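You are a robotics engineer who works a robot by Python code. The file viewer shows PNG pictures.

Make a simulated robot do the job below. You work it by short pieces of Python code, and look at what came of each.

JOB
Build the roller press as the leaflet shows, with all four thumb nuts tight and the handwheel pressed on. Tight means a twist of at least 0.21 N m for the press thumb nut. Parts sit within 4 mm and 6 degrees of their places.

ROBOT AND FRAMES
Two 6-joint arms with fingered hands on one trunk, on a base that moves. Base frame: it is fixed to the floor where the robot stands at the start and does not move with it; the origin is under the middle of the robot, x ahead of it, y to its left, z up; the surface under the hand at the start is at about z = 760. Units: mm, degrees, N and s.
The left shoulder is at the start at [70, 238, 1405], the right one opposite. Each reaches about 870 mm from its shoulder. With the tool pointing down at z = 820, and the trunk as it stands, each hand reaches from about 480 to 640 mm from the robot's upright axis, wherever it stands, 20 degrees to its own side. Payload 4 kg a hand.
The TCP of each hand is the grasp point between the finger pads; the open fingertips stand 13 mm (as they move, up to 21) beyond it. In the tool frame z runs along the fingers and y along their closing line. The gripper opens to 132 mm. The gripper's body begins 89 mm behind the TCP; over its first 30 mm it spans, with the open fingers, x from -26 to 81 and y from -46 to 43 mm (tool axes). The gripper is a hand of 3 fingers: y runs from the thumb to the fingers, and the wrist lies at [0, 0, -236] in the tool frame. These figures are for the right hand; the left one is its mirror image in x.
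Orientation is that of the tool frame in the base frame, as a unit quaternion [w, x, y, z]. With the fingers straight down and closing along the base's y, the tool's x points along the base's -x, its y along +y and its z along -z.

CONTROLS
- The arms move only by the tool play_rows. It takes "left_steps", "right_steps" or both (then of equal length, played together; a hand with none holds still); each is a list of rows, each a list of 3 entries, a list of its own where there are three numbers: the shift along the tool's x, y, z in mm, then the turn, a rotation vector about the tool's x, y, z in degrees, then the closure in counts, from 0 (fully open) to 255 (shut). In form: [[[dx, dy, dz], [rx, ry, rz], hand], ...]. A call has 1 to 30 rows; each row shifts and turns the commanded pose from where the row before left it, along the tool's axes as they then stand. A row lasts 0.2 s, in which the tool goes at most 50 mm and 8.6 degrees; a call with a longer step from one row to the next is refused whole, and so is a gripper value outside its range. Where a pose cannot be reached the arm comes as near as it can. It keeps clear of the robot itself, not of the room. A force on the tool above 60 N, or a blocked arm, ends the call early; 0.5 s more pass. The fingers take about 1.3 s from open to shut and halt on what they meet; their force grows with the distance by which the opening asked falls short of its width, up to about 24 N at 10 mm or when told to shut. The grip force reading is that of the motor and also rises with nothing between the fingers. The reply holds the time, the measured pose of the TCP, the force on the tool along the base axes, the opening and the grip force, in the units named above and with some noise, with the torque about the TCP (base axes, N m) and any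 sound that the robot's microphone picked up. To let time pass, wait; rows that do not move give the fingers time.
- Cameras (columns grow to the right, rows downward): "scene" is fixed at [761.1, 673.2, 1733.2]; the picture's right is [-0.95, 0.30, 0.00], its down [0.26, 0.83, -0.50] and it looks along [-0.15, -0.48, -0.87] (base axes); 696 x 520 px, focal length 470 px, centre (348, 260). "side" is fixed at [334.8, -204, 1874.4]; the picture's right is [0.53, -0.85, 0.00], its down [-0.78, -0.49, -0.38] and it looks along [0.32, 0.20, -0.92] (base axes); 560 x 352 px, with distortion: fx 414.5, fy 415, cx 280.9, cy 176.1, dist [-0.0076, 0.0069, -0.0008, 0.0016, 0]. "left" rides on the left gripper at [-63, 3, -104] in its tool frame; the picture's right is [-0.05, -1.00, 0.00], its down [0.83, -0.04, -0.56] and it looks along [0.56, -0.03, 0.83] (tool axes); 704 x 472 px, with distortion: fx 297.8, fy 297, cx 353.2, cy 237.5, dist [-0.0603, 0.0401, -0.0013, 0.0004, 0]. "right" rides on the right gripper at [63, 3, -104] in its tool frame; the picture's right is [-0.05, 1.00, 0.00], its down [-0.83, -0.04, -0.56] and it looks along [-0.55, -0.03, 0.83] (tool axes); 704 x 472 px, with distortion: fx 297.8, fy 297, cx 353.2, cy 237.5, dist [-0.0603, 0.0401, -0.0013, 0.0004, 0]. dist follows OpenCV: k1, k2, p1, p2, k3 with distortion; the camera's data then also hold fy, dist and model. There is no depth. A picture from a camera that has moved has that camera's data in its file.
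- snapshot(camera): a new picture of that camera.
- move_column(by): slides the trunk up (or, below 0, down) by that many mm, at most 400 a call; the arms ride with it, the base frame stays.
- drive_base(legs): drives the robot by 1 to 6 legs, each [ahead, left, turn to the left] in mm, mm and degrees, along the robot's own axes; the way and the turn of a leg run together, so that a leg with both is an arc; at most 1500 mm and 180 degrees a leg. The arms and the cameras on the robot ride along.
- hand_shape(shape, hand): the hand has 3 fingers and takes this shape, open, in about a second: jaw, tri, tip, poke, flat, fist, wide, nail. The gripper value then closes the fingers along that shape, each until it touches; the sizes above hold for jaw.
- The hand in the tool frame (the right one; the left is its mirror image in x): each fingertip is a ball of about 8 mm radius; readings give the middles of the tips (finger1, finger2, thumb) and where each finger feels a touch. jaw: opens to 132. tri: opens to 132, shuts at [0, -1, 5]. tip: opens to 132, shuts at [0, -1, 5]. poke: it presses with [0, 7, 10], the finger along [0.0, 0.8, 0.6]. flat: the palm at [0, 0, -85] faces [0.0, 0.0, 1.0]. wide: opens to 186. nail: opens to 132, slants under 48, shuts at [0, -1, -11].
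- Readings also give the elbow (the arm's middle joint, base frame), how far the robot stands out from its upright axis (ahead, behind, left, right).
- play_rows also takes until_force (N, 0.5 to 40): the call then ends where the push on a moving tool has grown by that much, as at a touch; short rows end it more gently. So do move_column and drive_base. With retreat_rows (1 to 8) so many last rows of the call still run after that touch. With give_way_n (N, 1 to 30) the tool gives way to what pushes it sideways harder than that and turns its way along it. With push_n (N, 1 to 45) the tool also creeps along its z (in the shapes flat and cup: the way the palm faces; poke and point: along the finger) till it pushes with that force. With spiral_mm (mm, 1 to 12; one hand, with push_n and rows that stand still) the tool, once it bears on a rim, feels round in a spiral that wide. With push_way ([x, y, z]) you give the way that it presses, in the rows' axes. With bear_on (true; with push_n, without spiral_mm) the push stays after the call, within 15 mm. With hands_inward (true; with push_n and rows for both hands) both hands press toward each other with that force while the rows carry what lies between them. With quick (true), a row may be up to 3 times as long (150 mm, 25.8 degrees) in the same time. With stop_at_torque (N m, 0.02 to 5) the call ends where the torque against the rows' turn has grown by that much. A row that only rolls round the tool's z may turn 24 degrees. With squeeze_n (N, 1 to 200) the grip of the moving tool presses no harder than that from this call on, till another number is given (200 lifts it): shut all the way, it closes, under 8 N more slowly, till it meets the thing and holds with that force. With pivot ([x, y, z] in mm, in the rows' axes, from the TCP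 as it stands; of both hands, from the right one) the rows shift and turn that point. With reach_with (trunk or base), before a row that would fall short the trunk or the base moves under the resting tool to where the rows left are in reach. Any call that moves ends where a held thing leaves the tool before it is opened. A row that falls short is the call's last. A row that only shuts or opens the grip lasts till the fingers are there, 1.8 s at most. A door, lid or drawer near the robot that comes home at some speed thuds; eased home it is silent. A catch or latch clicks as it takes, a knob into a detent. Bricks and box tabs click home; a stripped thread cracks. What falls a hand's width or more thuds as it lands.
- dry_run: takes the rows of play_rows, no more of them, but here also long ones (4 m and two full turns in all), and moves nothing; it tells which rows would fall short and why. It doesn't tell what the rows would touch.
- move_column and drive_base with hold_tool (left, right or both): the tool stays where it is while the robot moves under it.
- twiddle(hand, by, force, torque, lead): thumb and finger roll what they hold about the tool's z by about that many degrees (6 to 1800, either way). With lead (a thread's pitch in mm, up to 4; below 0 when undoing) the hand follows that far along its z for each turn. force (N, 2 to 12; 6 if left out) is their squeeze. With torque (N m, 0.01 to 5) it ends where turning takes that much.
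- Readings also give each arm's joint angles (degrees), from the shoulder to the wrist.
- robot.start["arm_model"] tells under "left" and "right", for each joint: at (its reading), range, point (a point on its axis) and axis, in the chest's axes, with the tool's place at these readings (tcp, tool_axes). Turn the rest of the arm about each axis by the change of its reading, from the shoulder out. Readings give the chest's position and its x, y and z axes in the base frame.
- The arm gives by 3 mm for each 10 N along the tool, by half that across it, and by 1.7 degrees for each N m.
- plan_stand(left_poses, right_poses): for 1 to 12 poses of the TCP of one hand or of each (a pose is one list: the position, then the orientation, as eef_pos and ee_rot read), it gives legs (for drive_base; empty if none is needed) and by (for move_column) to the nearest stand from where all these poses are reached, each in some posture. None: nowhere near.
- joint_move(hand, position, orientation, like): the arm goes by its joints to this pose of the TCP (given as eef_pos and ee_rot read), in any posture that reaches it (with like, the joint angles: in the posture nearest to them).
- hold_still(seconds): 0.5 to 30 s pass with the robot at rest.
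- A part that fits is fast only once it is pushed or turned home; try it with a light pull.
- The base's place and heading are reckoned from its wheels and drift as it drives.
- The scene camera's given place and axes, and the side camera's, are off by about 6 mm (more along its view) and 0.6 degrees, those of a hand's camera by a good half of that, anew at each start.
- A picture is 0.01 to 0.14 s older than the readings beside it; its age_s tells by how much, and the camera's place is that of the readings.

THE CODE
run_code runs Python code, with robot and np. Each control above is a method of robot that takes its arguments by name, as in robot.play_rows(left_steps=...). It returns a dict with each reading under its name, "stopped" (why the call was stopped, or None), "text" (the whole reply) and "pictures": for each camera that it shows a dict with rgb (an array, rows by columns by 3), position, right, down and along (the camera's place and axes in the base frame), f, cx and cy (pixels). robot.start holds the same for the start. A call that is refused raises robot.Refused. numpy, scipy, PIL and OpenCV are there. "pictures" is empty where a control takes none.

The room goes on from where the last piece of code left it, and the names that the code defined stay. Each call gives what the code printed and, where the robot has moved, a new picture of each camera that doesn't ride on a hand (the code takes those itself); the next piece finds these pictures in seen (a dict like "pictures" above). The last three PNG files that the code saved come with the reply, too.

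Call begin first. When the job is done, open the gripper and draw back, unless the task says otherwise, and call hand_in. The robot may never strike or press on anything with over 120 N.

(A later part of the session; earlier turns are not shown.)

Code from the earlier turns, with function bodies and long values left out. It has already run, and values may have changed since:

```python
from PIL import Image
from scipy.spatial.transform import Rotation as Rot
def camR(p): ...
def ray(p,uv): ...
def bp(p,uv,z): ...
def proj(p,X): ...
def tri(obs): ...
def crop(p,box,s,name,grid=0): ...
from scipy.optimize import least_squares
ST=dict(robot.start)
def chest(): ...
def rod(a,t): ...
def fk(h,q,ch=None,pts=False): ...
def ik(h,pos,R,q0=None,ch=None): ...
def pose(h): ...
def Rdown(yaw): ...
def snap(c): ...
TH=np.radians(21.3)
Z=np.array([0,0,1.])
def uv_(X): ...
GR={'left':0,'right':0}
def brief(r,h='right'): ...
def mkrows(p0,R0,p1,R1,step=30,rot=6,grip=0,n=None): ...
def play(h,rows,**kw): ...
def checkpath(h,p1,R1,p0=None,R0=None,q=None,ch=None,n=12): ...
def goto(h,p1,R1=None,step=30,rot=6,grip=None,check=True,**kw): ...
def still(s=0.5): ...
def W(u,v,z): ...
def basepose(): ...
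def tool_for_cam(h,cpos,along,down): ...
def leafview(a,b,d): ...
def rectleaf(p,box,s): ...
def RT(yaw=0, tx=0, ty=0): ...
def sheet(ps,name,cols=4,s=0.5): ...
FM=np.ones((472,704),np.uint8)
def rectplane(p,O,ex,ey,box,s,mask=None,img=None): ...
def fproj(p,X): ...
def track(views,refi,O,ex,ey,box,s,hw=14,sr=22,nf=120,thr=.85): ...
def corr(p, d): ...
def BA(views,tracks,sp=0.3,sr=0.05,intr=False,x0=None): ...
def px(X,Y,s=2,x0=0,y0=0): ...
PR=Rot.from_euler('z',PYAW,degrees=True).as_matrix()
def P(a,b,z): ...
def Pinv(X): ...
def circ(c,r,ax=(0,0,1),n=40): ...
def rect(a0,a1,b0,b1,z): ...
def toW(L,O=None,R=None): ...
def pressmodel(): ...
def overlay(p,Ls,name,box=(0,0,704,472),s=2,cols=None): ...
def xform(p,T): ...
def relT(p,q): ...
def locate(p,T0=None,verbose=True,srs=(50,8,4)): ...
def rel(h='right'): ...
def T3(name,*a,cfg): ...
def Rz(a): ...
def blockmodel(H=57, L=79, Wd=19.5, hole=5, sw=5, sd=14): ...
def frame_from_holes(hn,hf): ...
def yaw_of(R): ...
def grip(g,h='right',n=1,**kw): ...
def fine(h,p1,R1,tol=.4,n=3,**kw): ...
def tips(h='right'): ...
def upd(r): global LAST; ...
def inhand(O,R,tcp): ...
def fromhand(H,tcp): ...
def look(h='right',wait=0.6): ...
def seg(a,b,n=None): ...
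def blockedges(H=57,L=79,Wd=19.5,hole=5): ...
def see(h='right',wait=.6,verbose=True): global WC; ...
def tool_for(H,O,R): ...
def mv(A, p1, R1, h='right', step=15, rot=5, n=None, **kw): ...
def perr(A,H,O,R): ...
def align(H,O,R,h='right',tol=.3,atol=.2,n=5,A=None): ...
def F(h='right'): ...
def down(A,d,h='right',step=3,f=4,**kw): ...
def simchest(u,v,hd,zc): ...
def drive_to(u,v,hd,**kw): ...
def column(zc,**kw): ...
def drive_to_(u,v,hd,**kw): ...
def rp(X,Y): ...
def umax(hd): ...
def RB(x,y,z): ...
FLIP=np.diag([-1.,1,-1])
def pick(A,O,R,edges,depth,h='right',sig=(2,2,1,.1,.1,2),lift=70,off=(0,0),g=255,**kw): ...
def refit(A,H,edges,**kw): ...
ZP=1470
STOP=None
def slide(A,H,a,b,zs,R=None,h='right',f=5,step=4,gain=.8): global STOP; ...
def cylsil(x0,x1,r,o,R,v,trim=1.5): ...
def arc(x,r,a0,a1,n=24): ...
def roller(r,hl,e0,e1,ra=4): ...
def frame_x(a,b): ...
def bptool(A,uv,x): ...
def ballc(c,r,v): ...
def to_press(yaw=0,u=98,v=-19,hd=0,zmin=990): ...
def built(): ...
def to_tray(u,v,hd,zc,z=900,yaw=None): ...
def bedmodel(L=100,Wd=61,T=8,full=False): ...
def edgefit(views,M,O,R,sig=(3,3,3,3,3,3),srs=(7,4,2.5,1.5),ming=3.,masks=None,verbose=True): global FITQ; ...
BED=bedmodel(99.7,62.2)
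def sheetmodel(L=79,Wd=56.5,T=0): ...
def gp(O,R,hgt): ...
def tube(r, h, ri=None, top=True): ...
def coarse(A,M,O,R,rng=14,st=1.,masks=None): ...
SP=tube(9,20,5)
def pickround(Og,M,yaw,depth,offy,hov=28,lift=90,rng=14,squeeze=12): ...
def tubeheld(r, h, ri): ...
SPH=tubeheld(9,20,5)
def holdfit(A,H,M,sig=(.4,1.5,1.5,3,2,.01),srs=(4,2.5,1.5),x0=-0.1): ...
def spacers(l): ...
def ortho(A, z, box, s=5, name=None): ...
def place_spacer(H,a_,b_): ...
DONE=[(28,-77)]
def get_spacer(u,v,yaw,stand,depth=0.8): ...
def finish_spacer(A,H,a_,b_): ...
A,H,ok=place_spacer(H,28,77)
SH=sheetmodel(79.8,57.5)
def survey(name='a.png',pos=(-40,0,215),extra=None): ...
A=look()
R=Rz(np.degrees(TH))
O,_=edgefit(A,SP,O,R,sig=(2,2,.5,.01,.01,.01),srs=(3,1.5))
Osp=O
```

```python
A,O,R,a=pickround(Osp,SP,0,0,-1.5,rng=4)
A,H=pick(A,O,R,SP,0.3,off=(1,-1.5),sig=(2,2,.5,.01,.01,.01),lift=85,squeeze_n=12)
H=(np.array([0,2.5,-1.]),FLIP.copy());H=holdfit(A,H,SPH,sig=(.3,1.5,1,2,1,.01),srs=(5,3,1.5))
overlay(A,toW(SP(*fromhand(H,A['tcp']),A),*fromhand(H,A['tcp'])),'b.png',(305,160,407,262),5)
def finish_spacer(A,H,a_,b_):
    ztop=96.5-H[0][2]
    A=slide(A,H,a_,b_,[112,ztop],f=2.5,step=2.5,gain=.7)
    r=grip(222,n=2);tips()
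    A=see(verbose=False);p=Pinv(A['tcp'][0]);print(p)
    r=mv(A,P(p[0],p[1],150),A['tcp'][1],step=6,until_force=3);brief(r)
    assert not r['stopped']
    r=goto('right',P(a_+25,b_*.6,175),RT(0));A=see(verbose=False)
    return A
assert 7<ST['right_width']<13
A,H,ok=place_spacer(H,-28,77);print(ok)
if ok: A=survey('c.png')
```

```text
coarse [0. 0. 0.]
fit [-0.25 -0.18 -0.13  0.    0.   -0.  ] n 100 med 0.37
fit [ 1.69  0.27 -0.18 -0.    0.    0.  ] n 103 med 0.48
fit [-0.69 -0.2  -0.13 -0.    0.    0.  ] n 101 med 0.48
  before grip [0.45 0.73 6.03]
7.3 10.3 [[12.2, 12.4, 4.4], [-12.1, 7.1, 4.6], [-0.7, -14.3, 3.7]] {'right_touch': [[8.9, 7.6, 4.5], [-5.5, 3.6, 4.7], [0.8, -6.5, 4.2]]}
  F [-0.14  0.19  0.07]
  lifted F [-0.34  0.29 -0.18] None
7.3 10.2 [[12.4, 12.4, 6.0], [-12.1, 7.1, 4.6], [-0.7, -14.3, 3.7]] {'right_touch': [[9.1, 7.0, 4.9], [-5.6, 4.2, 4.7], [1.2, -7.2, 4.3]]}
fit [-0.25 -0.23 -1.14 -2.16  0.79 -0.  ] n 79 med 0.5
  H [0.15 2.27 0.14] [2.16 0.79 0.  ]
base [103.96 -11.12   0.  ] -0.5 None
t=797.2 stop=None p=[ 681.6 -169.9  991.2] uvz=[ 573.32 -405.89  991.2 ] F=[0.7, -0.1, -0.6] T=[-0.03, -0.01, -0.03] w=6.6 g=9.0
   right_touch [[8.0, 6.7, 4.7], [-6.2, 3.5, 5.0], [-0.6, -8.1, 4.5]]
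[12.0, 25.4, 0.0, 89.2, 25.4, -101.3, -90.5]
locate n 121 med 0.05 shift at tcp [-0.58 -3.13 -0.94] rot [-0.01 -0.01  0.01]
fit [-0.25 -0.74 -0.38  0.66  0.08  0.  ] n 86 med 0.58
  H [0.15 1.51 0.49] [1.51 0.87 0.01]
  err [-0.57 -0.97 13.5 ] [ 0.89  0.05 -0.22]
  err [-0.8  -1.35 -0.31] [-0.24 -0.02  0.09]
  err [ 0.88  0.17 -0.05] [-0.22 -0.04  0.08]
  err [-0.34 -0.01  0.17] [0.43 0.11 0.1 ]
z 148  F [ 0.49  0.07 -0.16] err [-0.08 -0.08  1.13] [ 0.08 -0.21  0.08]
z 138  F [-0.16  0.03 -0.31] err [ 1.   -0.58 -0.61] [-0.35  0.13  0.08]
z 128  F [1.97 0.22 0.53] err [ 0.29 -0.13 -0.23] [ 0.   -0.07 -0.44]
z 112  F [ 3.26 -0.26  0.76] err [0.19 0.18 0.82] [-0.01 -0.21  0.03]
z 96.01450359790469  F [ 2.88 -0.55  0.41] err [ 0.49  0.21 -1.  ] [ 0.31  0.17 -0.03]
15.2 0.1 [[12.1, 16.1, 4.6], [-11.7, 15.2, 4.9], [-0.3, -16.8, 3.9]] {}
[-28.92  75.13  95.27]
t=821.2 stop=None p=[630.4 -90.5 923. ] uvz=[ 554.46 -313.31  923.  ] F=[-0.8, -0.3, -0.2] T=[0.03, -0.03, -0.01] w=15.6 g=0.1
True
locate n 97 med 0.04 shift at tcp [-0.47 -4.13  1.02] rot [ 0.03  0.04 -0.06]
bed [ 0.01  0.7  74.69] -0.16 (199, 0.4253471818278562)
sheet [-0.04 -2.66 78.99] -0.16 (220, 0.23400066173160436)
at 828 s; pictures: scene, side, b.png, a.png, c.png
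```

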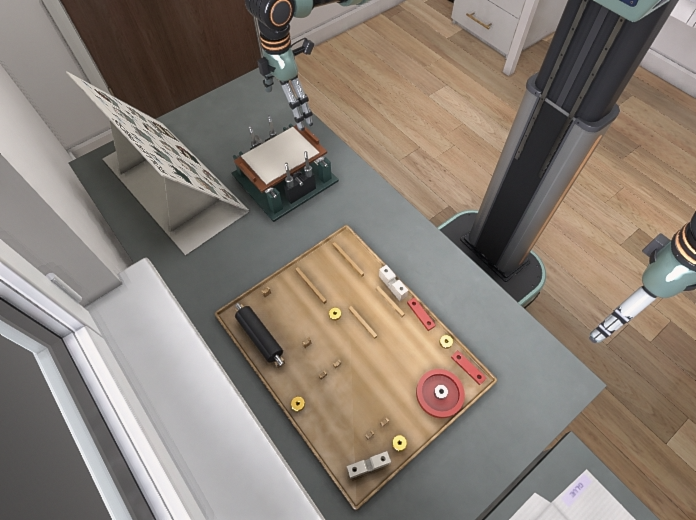

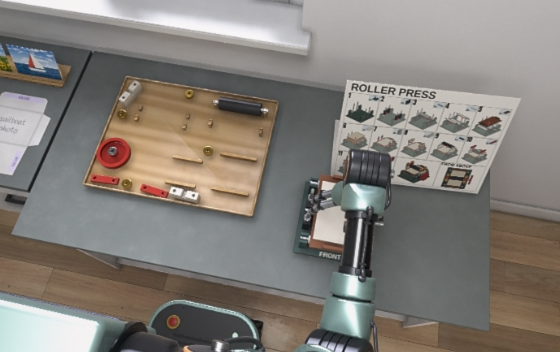

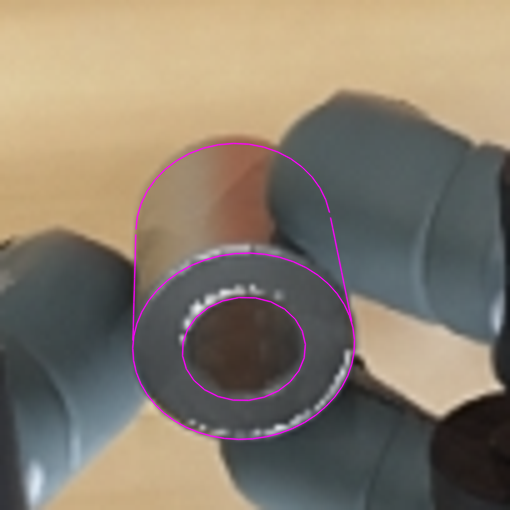

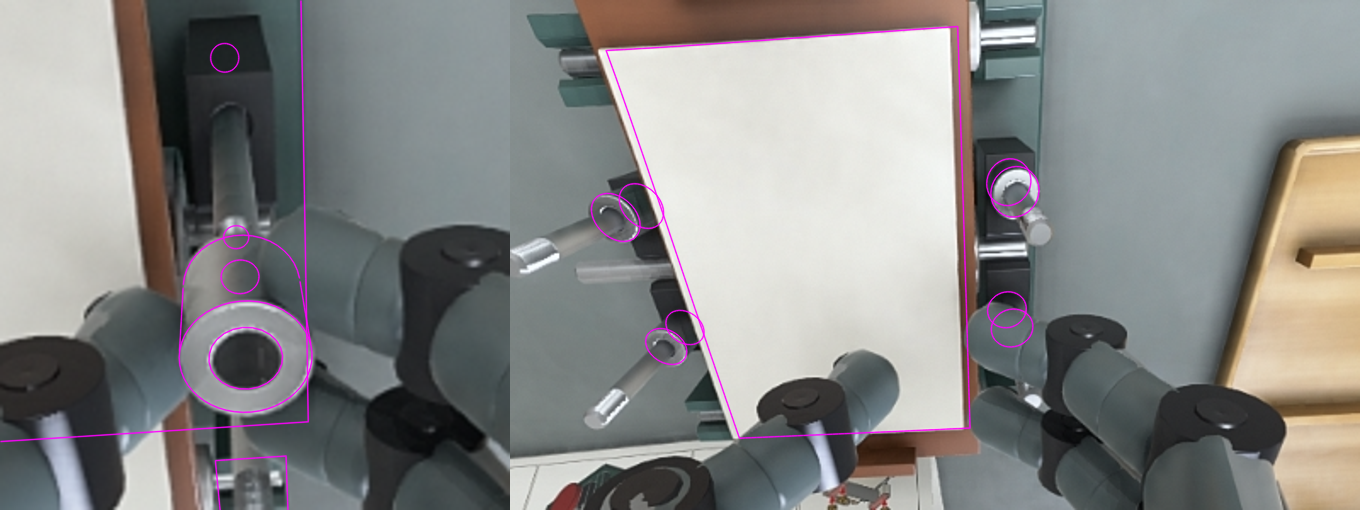

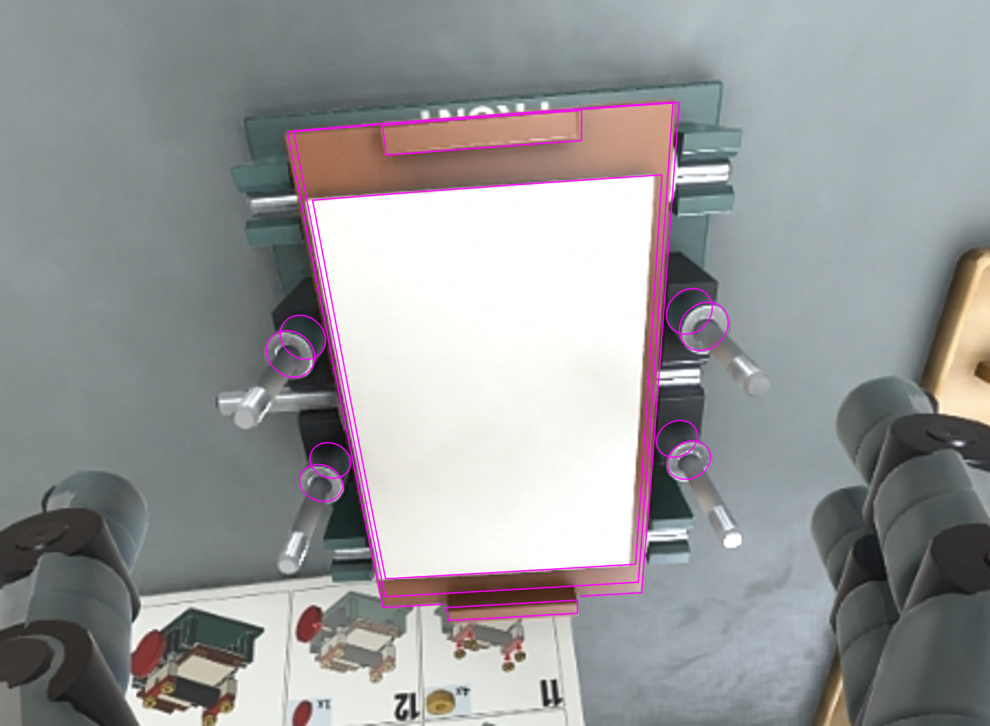

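```python
r=grip(228,n=2)
A=see(verbose=False);r=mv(A,P(0,-2,110),PR@FLIP,step=15);A=see(verbose=False)
r=mv(A,P(0,-2,96),PR@FLIP,step=3,until_force=2);A=see(verbose=False);print(Pinv(A['tcp'][0]))
g=GR['right']
r=play('right',[[[0,0,0],[0,0,0],g]]*6+[[[0,.5,0],[0,0,0],g]]*6+[[[0,0,0],[0,0,0],g]]*2,push_n=2);brief(r);print(r['text'].split('\n')[0])
r=play('right',[[[0,0,-4],[0,0,0],g]]*5)
BED=bedmodel(99.7,62.2)
A=survey()
```

```text
[ 0.72 -2.11 98.19]
t=839.6 stop=None p=[ 686.  -149.6  867.3] uvz=[ 584.8  -388.57  867.3 ] F=[0.7, -0.2, 2.2] T=[-0.05, -0.01, -0.01] w=13.6 g=0.1
   right_touch [None, None, [-0.1, -18.3, 14.9]]
t: 839.6
locate n 101 med 0.04 shift at tcp [-0.21 -2.86  0.16] rot [ 0.03  0.03 -0.05]
bed [ 0.44 -0.05 75.03] 0.42 (188, 0.34441001646342584)
sheet [ 0.15 -2.42 78.92] -0.14 (220, 0.24098546819248542)
at 845 s; pictures: scene, side, a.png
```

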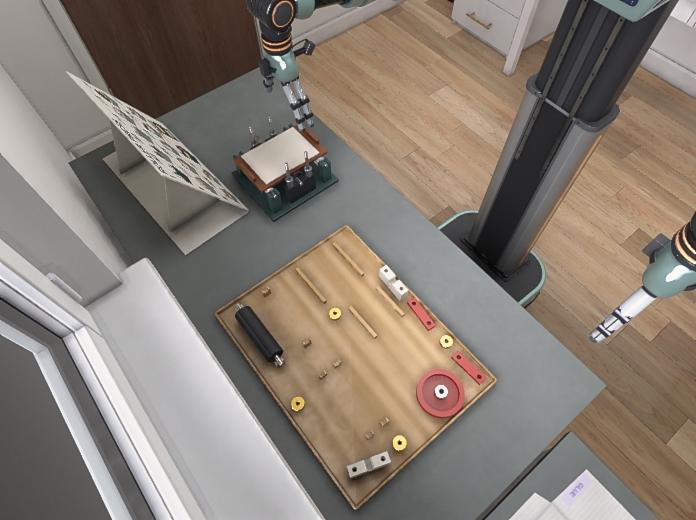

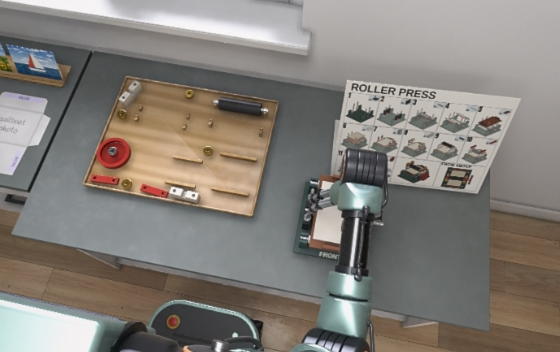

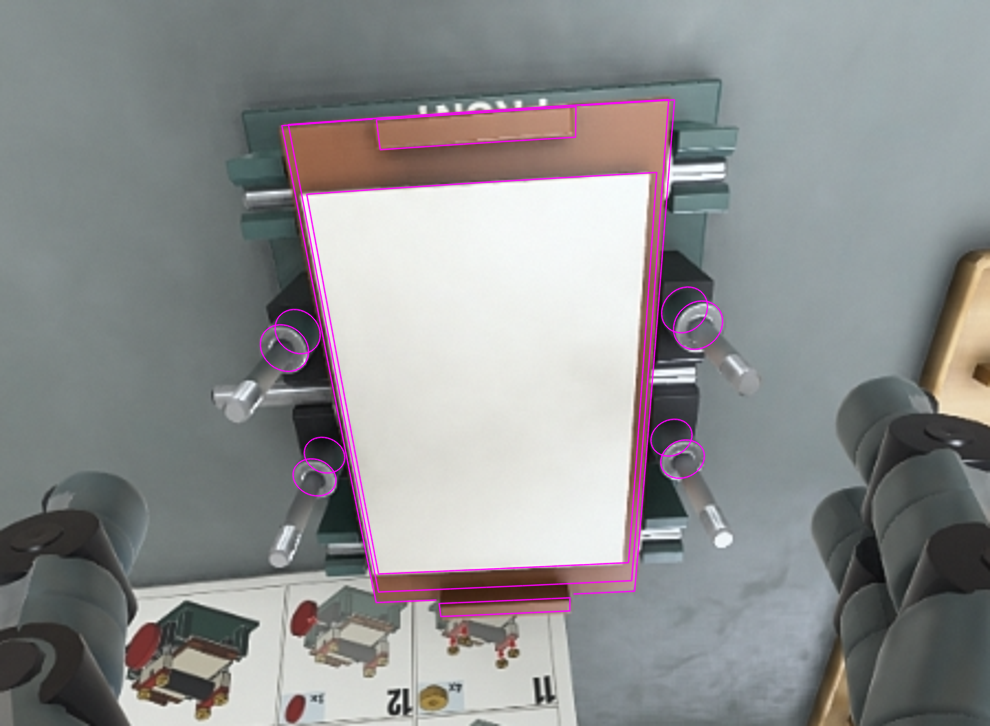

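```python
to_tray(80,-10,44,1400,z=880,yaw=60);r=grip(190,n=2)
V1=None
r=goto('right',W(585,45,860),RT(45));V1=look();print(ST['right_joint angles'])
r=goto('right',W(574,37,835),RT(88));A=look();print(ST['right_joint angles'])
UB=blockedges(30)
R=Rz(np.degrees(TH)+88);O=coarse(A,UB[:8],W(574,37,797.5),R,8)
O,R=edgefit([A],UB,O,R,sig=(2,2,1,.02,.02,3),srs=(5,3,1.5));print(uv_(O),yaw_of(R))
o,r_=edgefit([V1],UB[:8],O,R,sig=(2,2,1,.02,.02,3),srs=(5,3,1.5));print(uv_(o),yaw_of(r_))
a=overlay(A,toW(blockmodel(30),O,R),None,(260,80,460,320),3.2);b=overlay(V1,toW(blockmodel(30),o,r_),None,(240,50,440,290),3.2)
Image.fromarray(np.hstack([a,b])).save('a.png')
```

```text
base [ 79.46 -14.77   0.  ] 44.0 None
t=850.4 stop=None p=[624.8 294.7 918.6] uvz=[689.17  47.61 918.6 ] F=[-0.2, 1.3, 0.1] T=[0.01, 0.0, 0.0] w=130.8 g=0.0
[13.0, 24.0, 0.0, 88.0, 24.0, -101.0, -106.8]
[-2.3, 14.5, 0.0, 99.4, 14.6, -96.8, -88.8]
[-4.7, 13.7, 0.0, 97.2, 13.5, -92.2, -131.7]
coarse [-1.86  0.73  0.  ]
fit [-0.94 -0.32  2.42  0.   -0.   -1.06] n 239 med 0.41
[572.43  36.78 799.92] 86.94072737153856
fit [ 0.35 -1.27  0.96 -0.    0.    0.22] n 174 med 0.25
[573.71  37.06 800.87] 87.15578444907995
at 858 s; pictures: scene, side, a.png
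```

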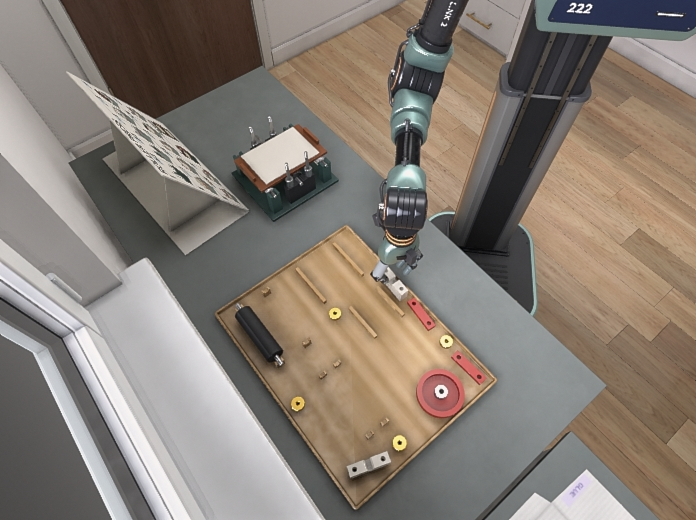

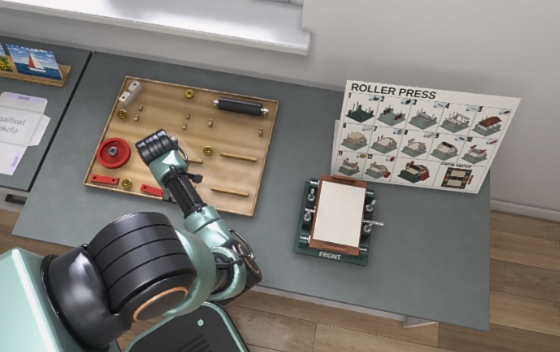

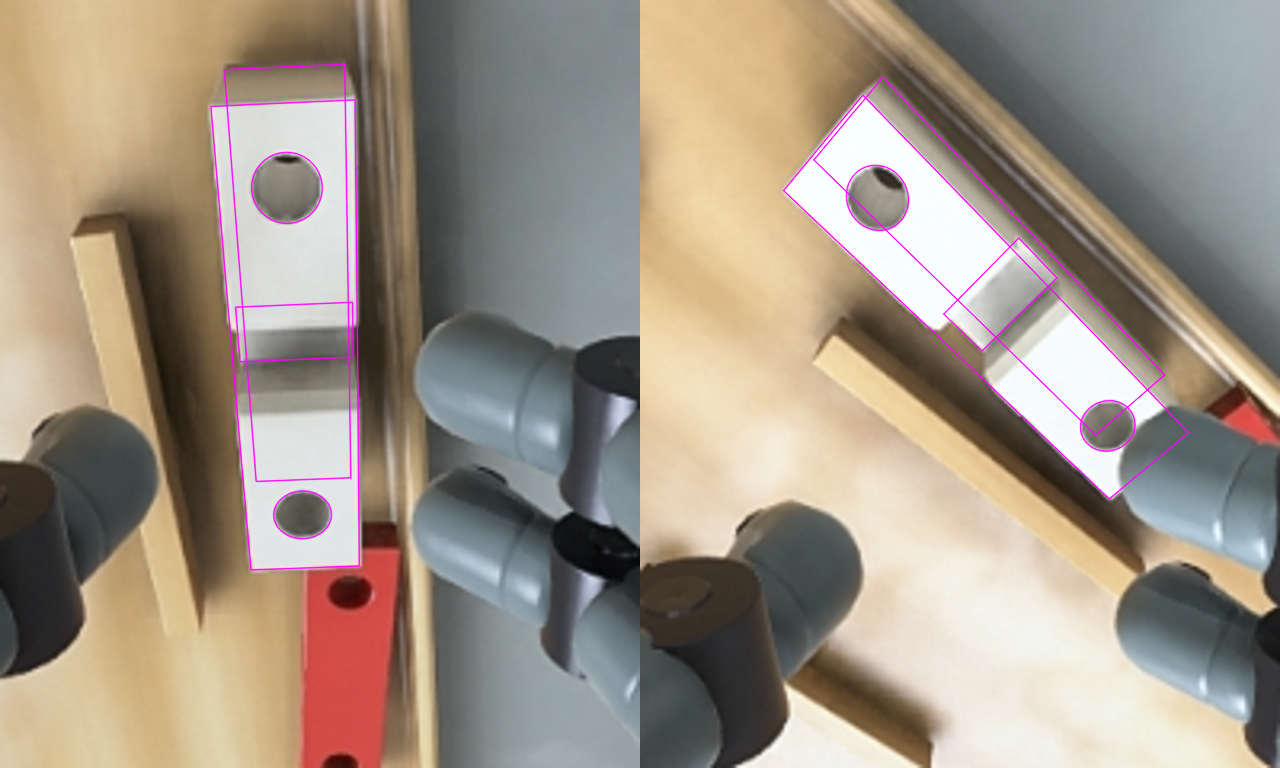

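```python
for L_,w_,h_ in[(79,19.5,30),(80,20,30),(80,20,31.5),(80,20,33)]:
    for vs in([A],[V1],[A,V1]):
        o,r_=edgefit(vs,blockedges(h_,L_,w_),O,R,sig=(2,2,3,.02,.02,3),srs=(3,1.5),verbose=False);print(L_,w_,h_,uv_(o),FITQ)
UB=blockedges(31,80,20)
O,R=edgefit([A],UB,O,R,sig=(2,2,2,.02,.02,3),srs=(3,1.5))
r=mv(A,O+Z*18,R@FLIP,step=6);A=look();O,R=edgefit([A],UB,O,R,sig=(2,2,2,.02,.02,3),srs=(5,3,1.5))
A,H=pick(A,O,R,UB,5,sig=(2,2,1,.02,.02,2),lift=85,squeeze_n=200)
H=refit(A,H,UB)
overlay(A,toW(UB,*fromhand(H,A['tcp'])),'a.png',(250,70,470,350),3)
```

```text
79 19.5 30 [572.39  36.65 800.38] (238, 0.29822289514876354)
79 19.5 30 [573.48  36.76 801.86] (225, 0.26791555308309517)
79 19.5 30 [572.43  36.72 800.31] (340, 0.4109478355020845)
80 20 30 [572.46  37.41 798.72] (240, 0.27673377025104395)
80 20 30 [574.05  37.2  799.39] (232, 0.24047936375881246)
80 20 30 [572.47  37.32 798.9 ] (346, 0.38740734455781933)
80 20 31.5 [572.46  37.42 798.71] (244, 0.27291763495032045)
80 20 31.5 [574.05  37.2  799.4 ] (233, 0.23824522598050135)
80 20 31.5 [572.47  37.33 798.89] (352, 0.3885116790936133)
80 20 33 [572.46  37.4  798.73] (244, 0.2686761427141036)
80 20 33 [574.06  37.21 799.38] (234, 0.22608536954946712)
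80 20 33 [572.46  37.32 798.9 ] (354, 0.39115942392080827)
fit [ 0.63  0.   -1.19  0.   -0.    0.06] n 242 med 0.27
fit [ 0.82  0.61  1.18  0.   -0.    0.05] n 240 med 0.27
fit [-1.03 -0.56  0.11  0.   -0.    0.08] n 242 med 0.27
  before grip [0.29 0.49 6.24]
13.5 23.8 [[12.6, 14.3, 3.9], [-11.1, 14.3, 4.4], [-1.3, -9.4, 2.3]] {'right_touch': [[10.7, 9.5, 5.7], [-11.8, 9.2, 5.0], [0.0, -9.3, 4.8]]}
  F [ 0.19 -0.12  0.98]
  lifted F [-0.    0.16 -0.84] None
13.1 24.7 [[12.6, 14.3, 3.9], [-11.1, 14.3, 4.4], [0.2, -10.0, 2.8]] {'right_touch': [[11.7, 8.0, 5.0], [-11.8, 8.4, 4.8], [0.2, -9.8, 4.9]]}
fit [ 0.72 -1.9   0.93  2.9   1.32 -1.82] n 166 med 0.36
  H [-0.33 -1.55 -6.65] [-3.01  1.49  1.73]
at 868 s; pictures: scene, side, a.png
```

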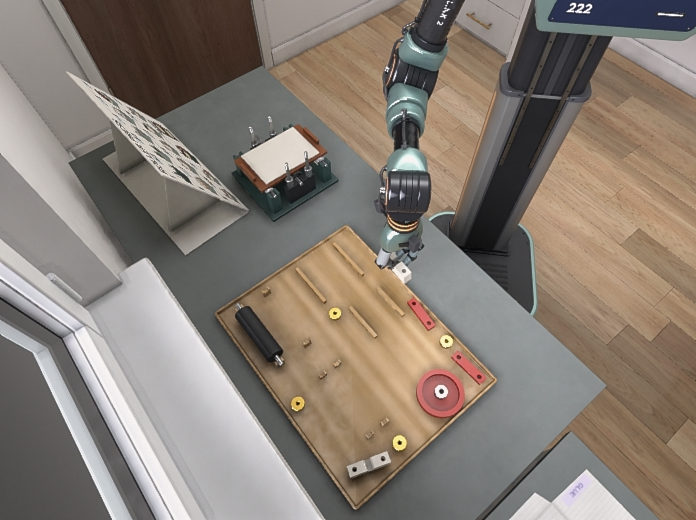

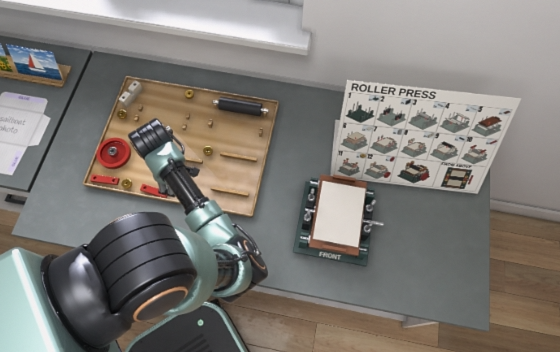

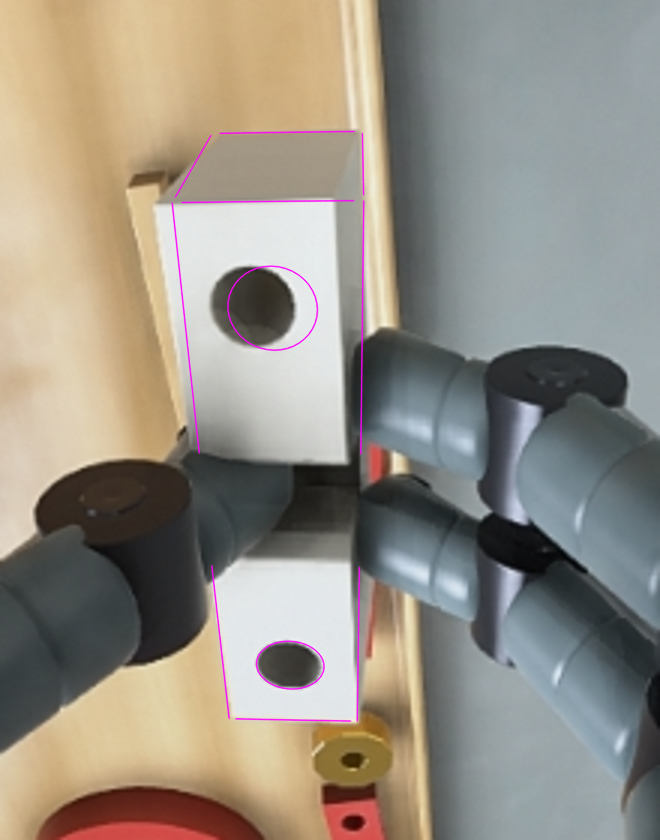

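```python
def pnp_part(A,pts3,pts2,O,R):
    def f(x):
        r_=R@Rot.from_rotvec(np.radians(x[3:])).as_matrix();return (fproj(A,O+x[:3]+np.array(pts3,float)@r_.T)-np.array(pts2)).ravel()
    s=least_squares(f,np.zeros(6));print('pnp res',np.abs(s.fun).max());x=s.x
    return O+x[:3],R@Rot.from_rotvec(np.radians(x[3:])).as_matrix()
pp=[(155,205),(335,200),(228,718),(355,721),(252,307),(290,665),(362,130),(213,132)]
p3=[(-40,-10,0),(-40,10,0),(40,-10,0),(40,10,0),(-28,0,0),(28,0,0),(-40,10,-31),(-40,-10,-31)]
o,r_=pnp_part(A,p3,[px(*a,3,250,70) for a in pp],*fromhand(H,A['tcp']))
H=inhand(o,r_,A['tcp']);H=refit(A,H,UB,srs=(3,1.5))
A=look(wait=2);H=refit(A,H,UB,srs=(3,1.5));tips()
overlay(A,toW(UB,*fromhand(H,A['tcp'])),'a.png',(250,70,470,350),3)
```

```text
pnp res 1.3612522281271708
fit [ 0.08  0.02 -0.22  2.02 -0.3   0.33] n 232 med 0.37
  H [-0.42 -2.83 -5.99] [-9.67  0.98 -0.27]
fit [-0.02  0.05  0.11  0.18  0.11 -0.05] n 230 med 0.41
  H [-0.4  -2.8  -6.11] [-9.85  1.09 -0.22]
13.1 23.8 [[12.6, 14.3, 3.9], [-11.1, 14.3, 4.4], [0.2, -10.0, 2.8]] {'right_touch': [[10.4, 8.3, 5.0], [-12.3, 8.9, 4.3], [0.9, -10.2, 4.6]]}
at 870 s; pictures: scene, side, a.png
```

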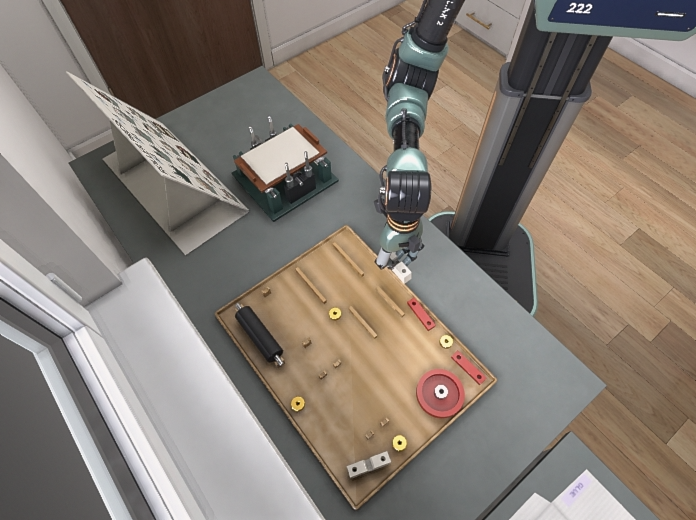

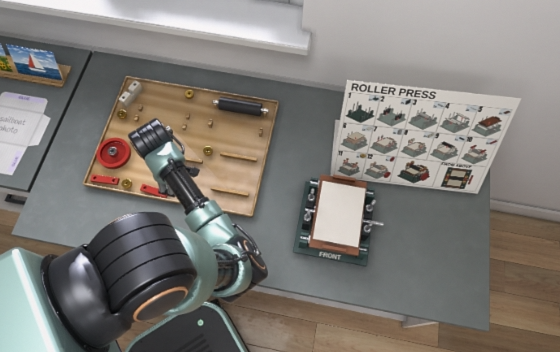

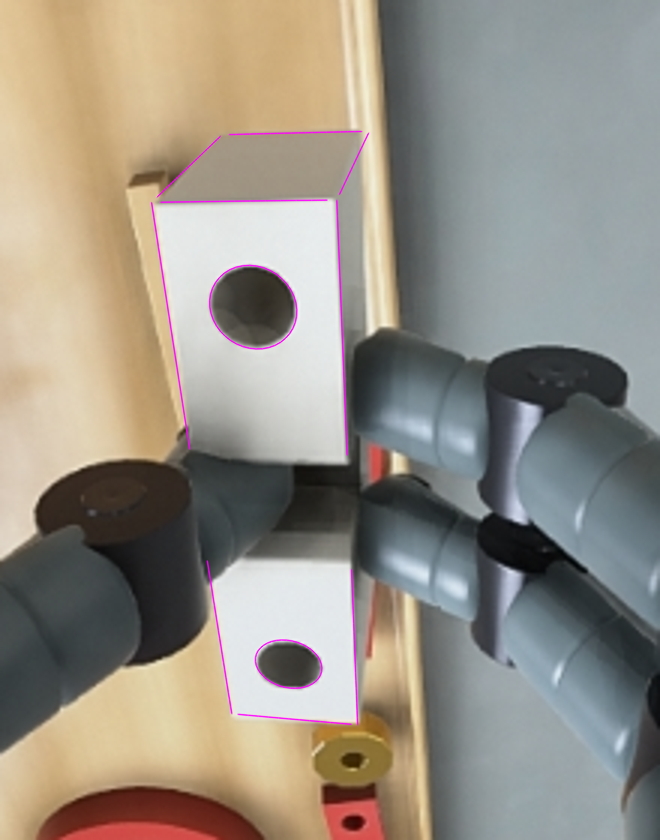

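```python
def ubedges(H_=31,L=79.6,Wd=19.7):
    a=L/2;b=Wd/2;base=blockedges(H_,L,Wd)[:9]
    def M(o,R,v):
        c=R.T@(v['position']-o)
        return base+[seg((-a,-b,-2),(-a,-b,-H_+1),25),seg((-a,b,-2),(-a,b,-H_+1),25)]+([seg((-a,b,-H_),(-a+20,b,-H_))] if c[1]>b+2 else [])
    return M
UB=ubedges()
H=inhand(o,r_,A['tcp'])
to_press(yaw=0)
A=see();r=mv(A,*tool_for(H,P(0,-77,134.8+31+20),PR),step=20)
column(1450,hold_tool='right');A=see(verbose=False)
H=refit(A,H,UB,srs=(4,2.5,1.5))
A=align(H,P(0,-77,134.8+31+4),PR,A=A,tol=.45,atol=.4,n=4)
H=refit(A,H,UB,srs=(3,1.5))
overlay(A,pressmodel()+toW(UB(*fromhand(H,A['tcp']),A),*fromhand(H,A['tcp'])),'a.png',(250,40,470,350),3)
```

```text
base [ 94.54 -17.11   0.  ] -0.3 None
t=878.8 stop=None p=[ 680.9 -173.9  991.6] uvz=[ 571.22 -409.36  991.6 ] F=[0.2, -0.4, -0.9] T=[0.01, 0.0, 0.01] w=12.9 g=23.8
   right_touch [[10.8, 7.7, 5.1], [-11.6, 8.1, 5.1], [-0.6, -10.2, 5.0]]
[12.3, 25.5, 0.0, 88.7, 25.7, -101.2, -90.1]
locate n 108 med 0.04 shift at tcp [ 1.26 -3.04  0.09] rot [-0.04 -0.02 -0.1 ]
fit [ 0.12 -0.02  0.3   1.34 -0.15  0.25] n 243 med 0.3
  H [-0.47 -2.94 -6.51] [-8.99  1.13 -0.22]
  err [-0.07  0.14 15.95] [ 1.52 -0.2   0.43]
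  err [-0.1   0.3   0.27] [-0.03  0.11  0.13]
fit [ 0.02 -0.02 -0.02 -0.02 -0.03  0.01] n 241 med 0.34
  H [-0.49 -2.96 -6.48] [-8.97  1.1  -0.22]
at 884 s; pictures: scene, side, a.png
```

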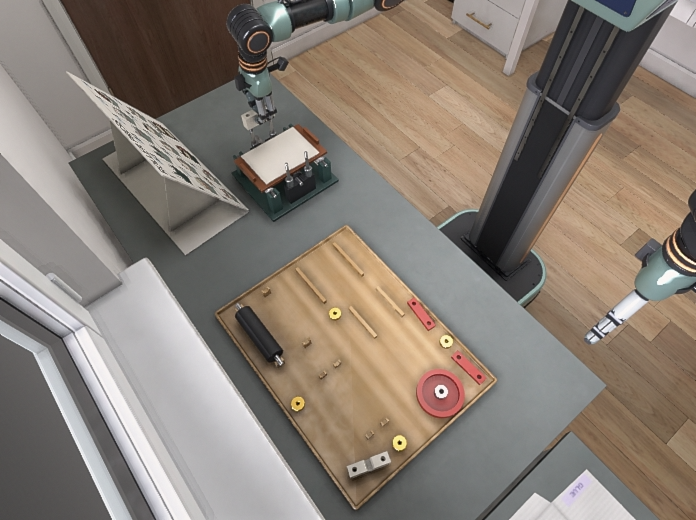

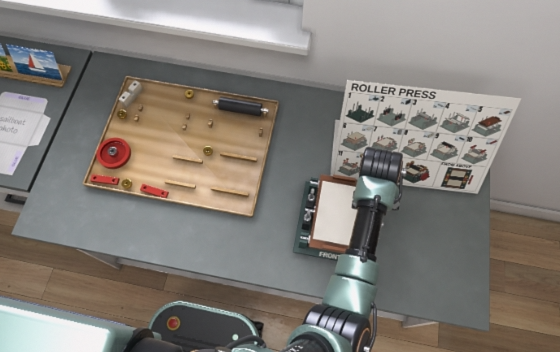

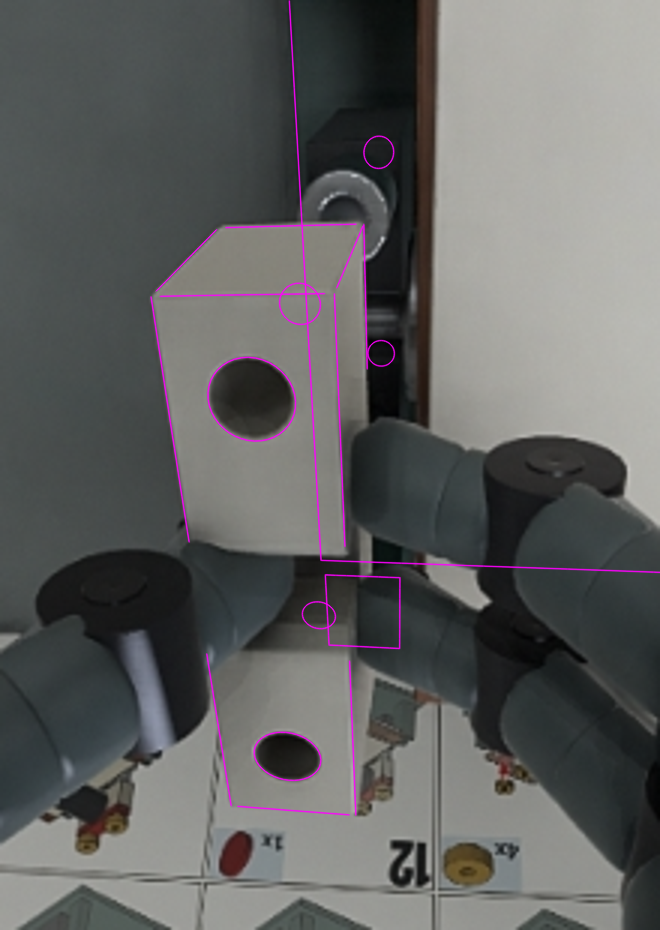

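```python
A=slide(A,H,0,-77,[160,148,130,114],f=4,step=2,gain=.7)
if not STOP: A=slide(A,H,0,-77,[106.5],f=3,step=1,gain=.7)
H2=refit(A,H,UB,srs=(3,1.5));print(Pinv(fromhand(H2,A['tcp'])[0]))
overlay(A,pressmodel()+toW(UB(*fromhand(H2,A['tcp']),A),*fromhand(H2,A['tcp'])),'a.png',(200,0,520,400),2.2)
```

```text
z 160  F [ 0.03 -0.25 -0.39] err [ 0.36 -0.53 -1.02] [-0.03  0.14 -0.36]
z 148 STOP [ 0.37 -0.15 -1.  ] F [-0.06  0.44 -0.62] err [-0.35 -0.58  5.11] [-0.02  0.08 -0.39]
fit [-0.04  0.1   0.13  0.42 -0.04 -0.07] n 243 med 0.33
  H [-0.44 -2.88 -6.63] [-9.39  1.07 -0.14]
[ -0.4  -77.48 153.24]
at 888 s; pictures: scene, side, a.png
```

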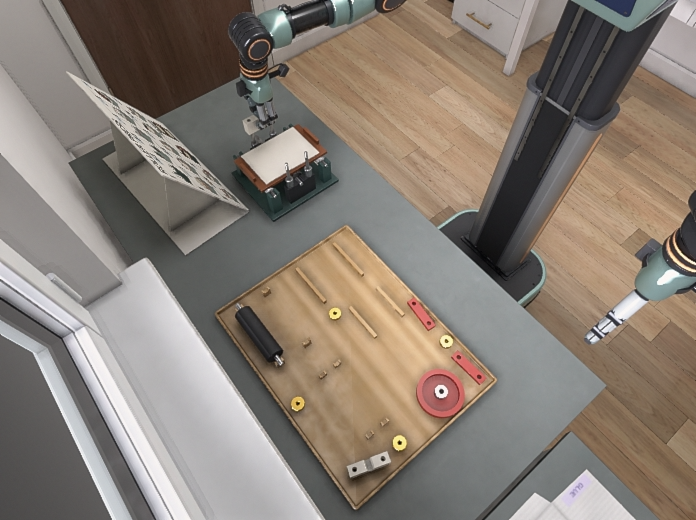

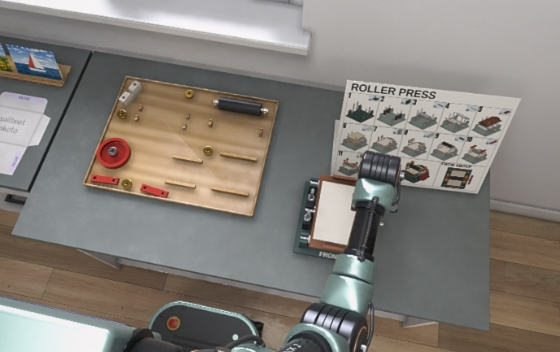

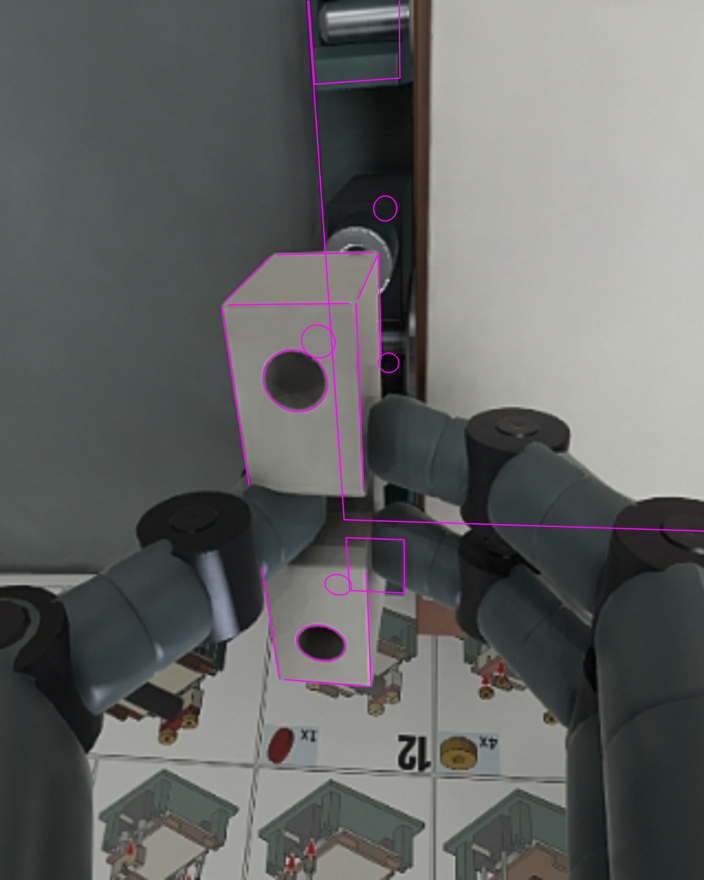

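```python
def slide_retry(A,H,a,b,zs,tries=4,zfree=None,**kw):
    for z in zs:
        for t in range(tries):
            A=slide(A,H,a,b,[z],**kw)
            if not STOP: break
            zc=Pinv(fromhand(H,A['tcp'])[0])[2]
            A=slide(A,H,a,b,[zc+1.5],**kw)
        if STOP or t==tries-1 and abs(Pinv(fromhand(H,A['tcp'])[0])[2]-z)>2.5: return A,False
    return A,True
H=H2
A=slide(A,H,0,-77,[154.5],f=4,step=2,gain=.8)
A,ok=slide_retry(A,H,0,-77,[146,130,115],f=4,step=2,gain=.7);print(ok)
if ok: A=slide(A,H,0,-77,[107.5],f=3,step=1,gain=.7)
H2=refit(A,H,UB,srs=(3,1.5));print(Pinv(fromhand(H2,A['tcp'])[0]))
overlay(A,pressmodel()+toW(UB(*fromhand(H2,A['tcp']),A),*fromhand(H2,A['tcp'])),'a.png',(200,0,520,400),2.2)
```

```text
z 154.5  F [-0.11  1.23 -1.24] err [ 0.2  -0.46  0.  ] [ 0.11 -0.26  0.01]
z 146 STOP [0.56 0.32 0.  ] F [ 0.29 -0.03  0.13] err [-0.1  -0.08  7.63] [-0.04 -0.16  0.26]
z 155.12534350188787  F [ 0.14  0.52 -1.02] err [-0.35 -0.38 -0.44] [ 0.01 -0.23  0.25]
z 146 STOP [ 0.04  1.17 -0.8 ] F [0.67 1.28 1.2 ] err [-0.1  -0.44  7.36] [-0.03 -0.09  0.14]
z 154.8582269085075  F [-0.02  0.2  -0.75] err [-0.53  0.48 -1.45] [-0.05  0.04 -0.37]
z 146  F [ 0.17  0.35 -0.91] err [0.61 0.5  0.5 ] [-0.06  0.08  0.13]
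z 130  F [-0.01  1.18 -0.91] err [-0.33 -0.32  0.84] [-0.06  0.14  0.07]
z 115  F [-0.13 -0.28 -0.84] err [ 0.12  0.31 -0.23] [ 0.28 -0.13  0.08]
True
z 107.5 STOP [ 0.61  0.19 -0.5 ] F [ 0.34  0.08 -0.38] err [0.13 0.39 6.27] [ 0.27 -0.11  0.08]
fit [ 0.05 -0.15  0.13  0.79  0.67 -0.09] n 231 med 0.31
  H [-0.5  -3.04 -6.73] [-10.17   1.75  -0.1 ]
[  0.18 -76.76 113.9 ]
at 904 s; pictures: scene, side, a.png
```

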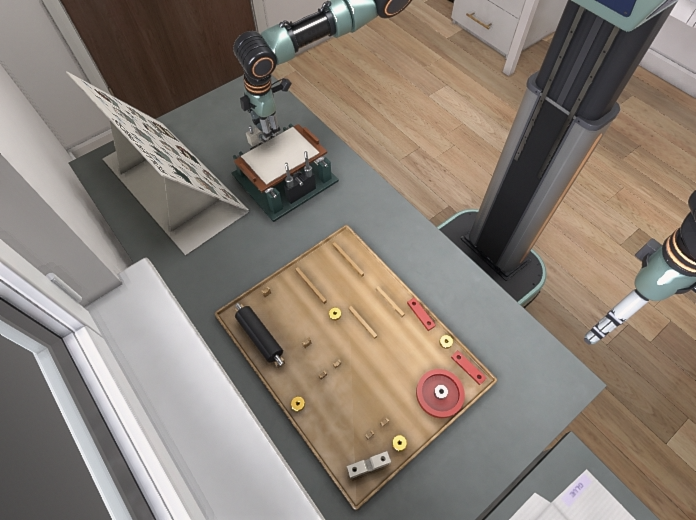

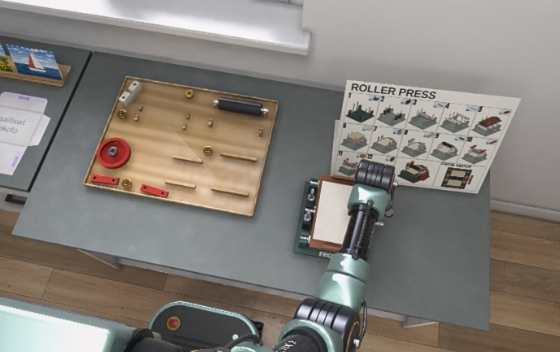

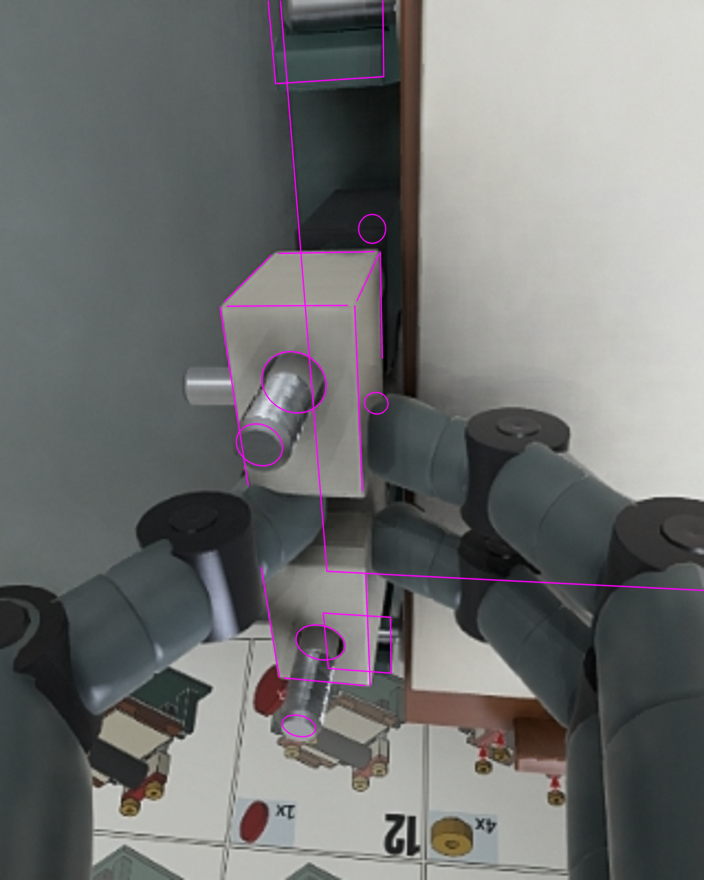

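```python
H=H2
A=slide(A,H,0,-77,[109],f=5,step=1,gain=.5)
def release(g1,h='right',g0=250,d=8):
    gs=list(range(g0,g1,-d))+[g1,g1];return play(h,[[[0,0,0],[0,0,0],g] for g in gs])
r=release(190);tips()
A=see(verbose=False);p=Pinv(A['tcp'][0]);print(p)
r=mv(A,P(p[0],p[1],160),A['tcp'][1],step=6,until_force=3);brief(r);assert not r['stopped']
r=goto('right',P(0,-20,170),RT(-70),rot=8);A=see()
def ublocks(l,z=113): return sum([toW(blockmodel(33.5,79.6,19.7),P(0,b,z),PR) for b in l],[])
overlay(A,pressmodel()+ublocks([-77])+spacers(DONE),'a.png',(200,100,520,380),3.2)
```

```text
z 109 STOP [ 0.35 -0.46 -0.1 ] F [ 0.15 -0.27  1.04] err [0.43 0.01 4.66] [ 0.26  0.46 -0.04]
33.2 0.1 [[11.1, 25.1, 6.8], [-11.4, 22.9, 5.1], [0.1, -23.7, 3.2]] {'right_touch': [None, None, [-1.2, -23.4, 3.1]]}
[ -0.64 -77.89 105.12]
t=913.1 stop=None p=[ 713.3 -219.3  933.6] uvz=[ 584.91 -463.43  933.6 ] F=[-0.5, -0.3, 0.1] T=[-0.03, 0.01, 0.01] w=33.0 g=0.2
locate n 74 med 0.06 shift at tcp [ 0.02 -2.14 -0.37] rot [-0.07 -0.01 -0.05]
at 916 s; pictures: scene, side, a.png
```

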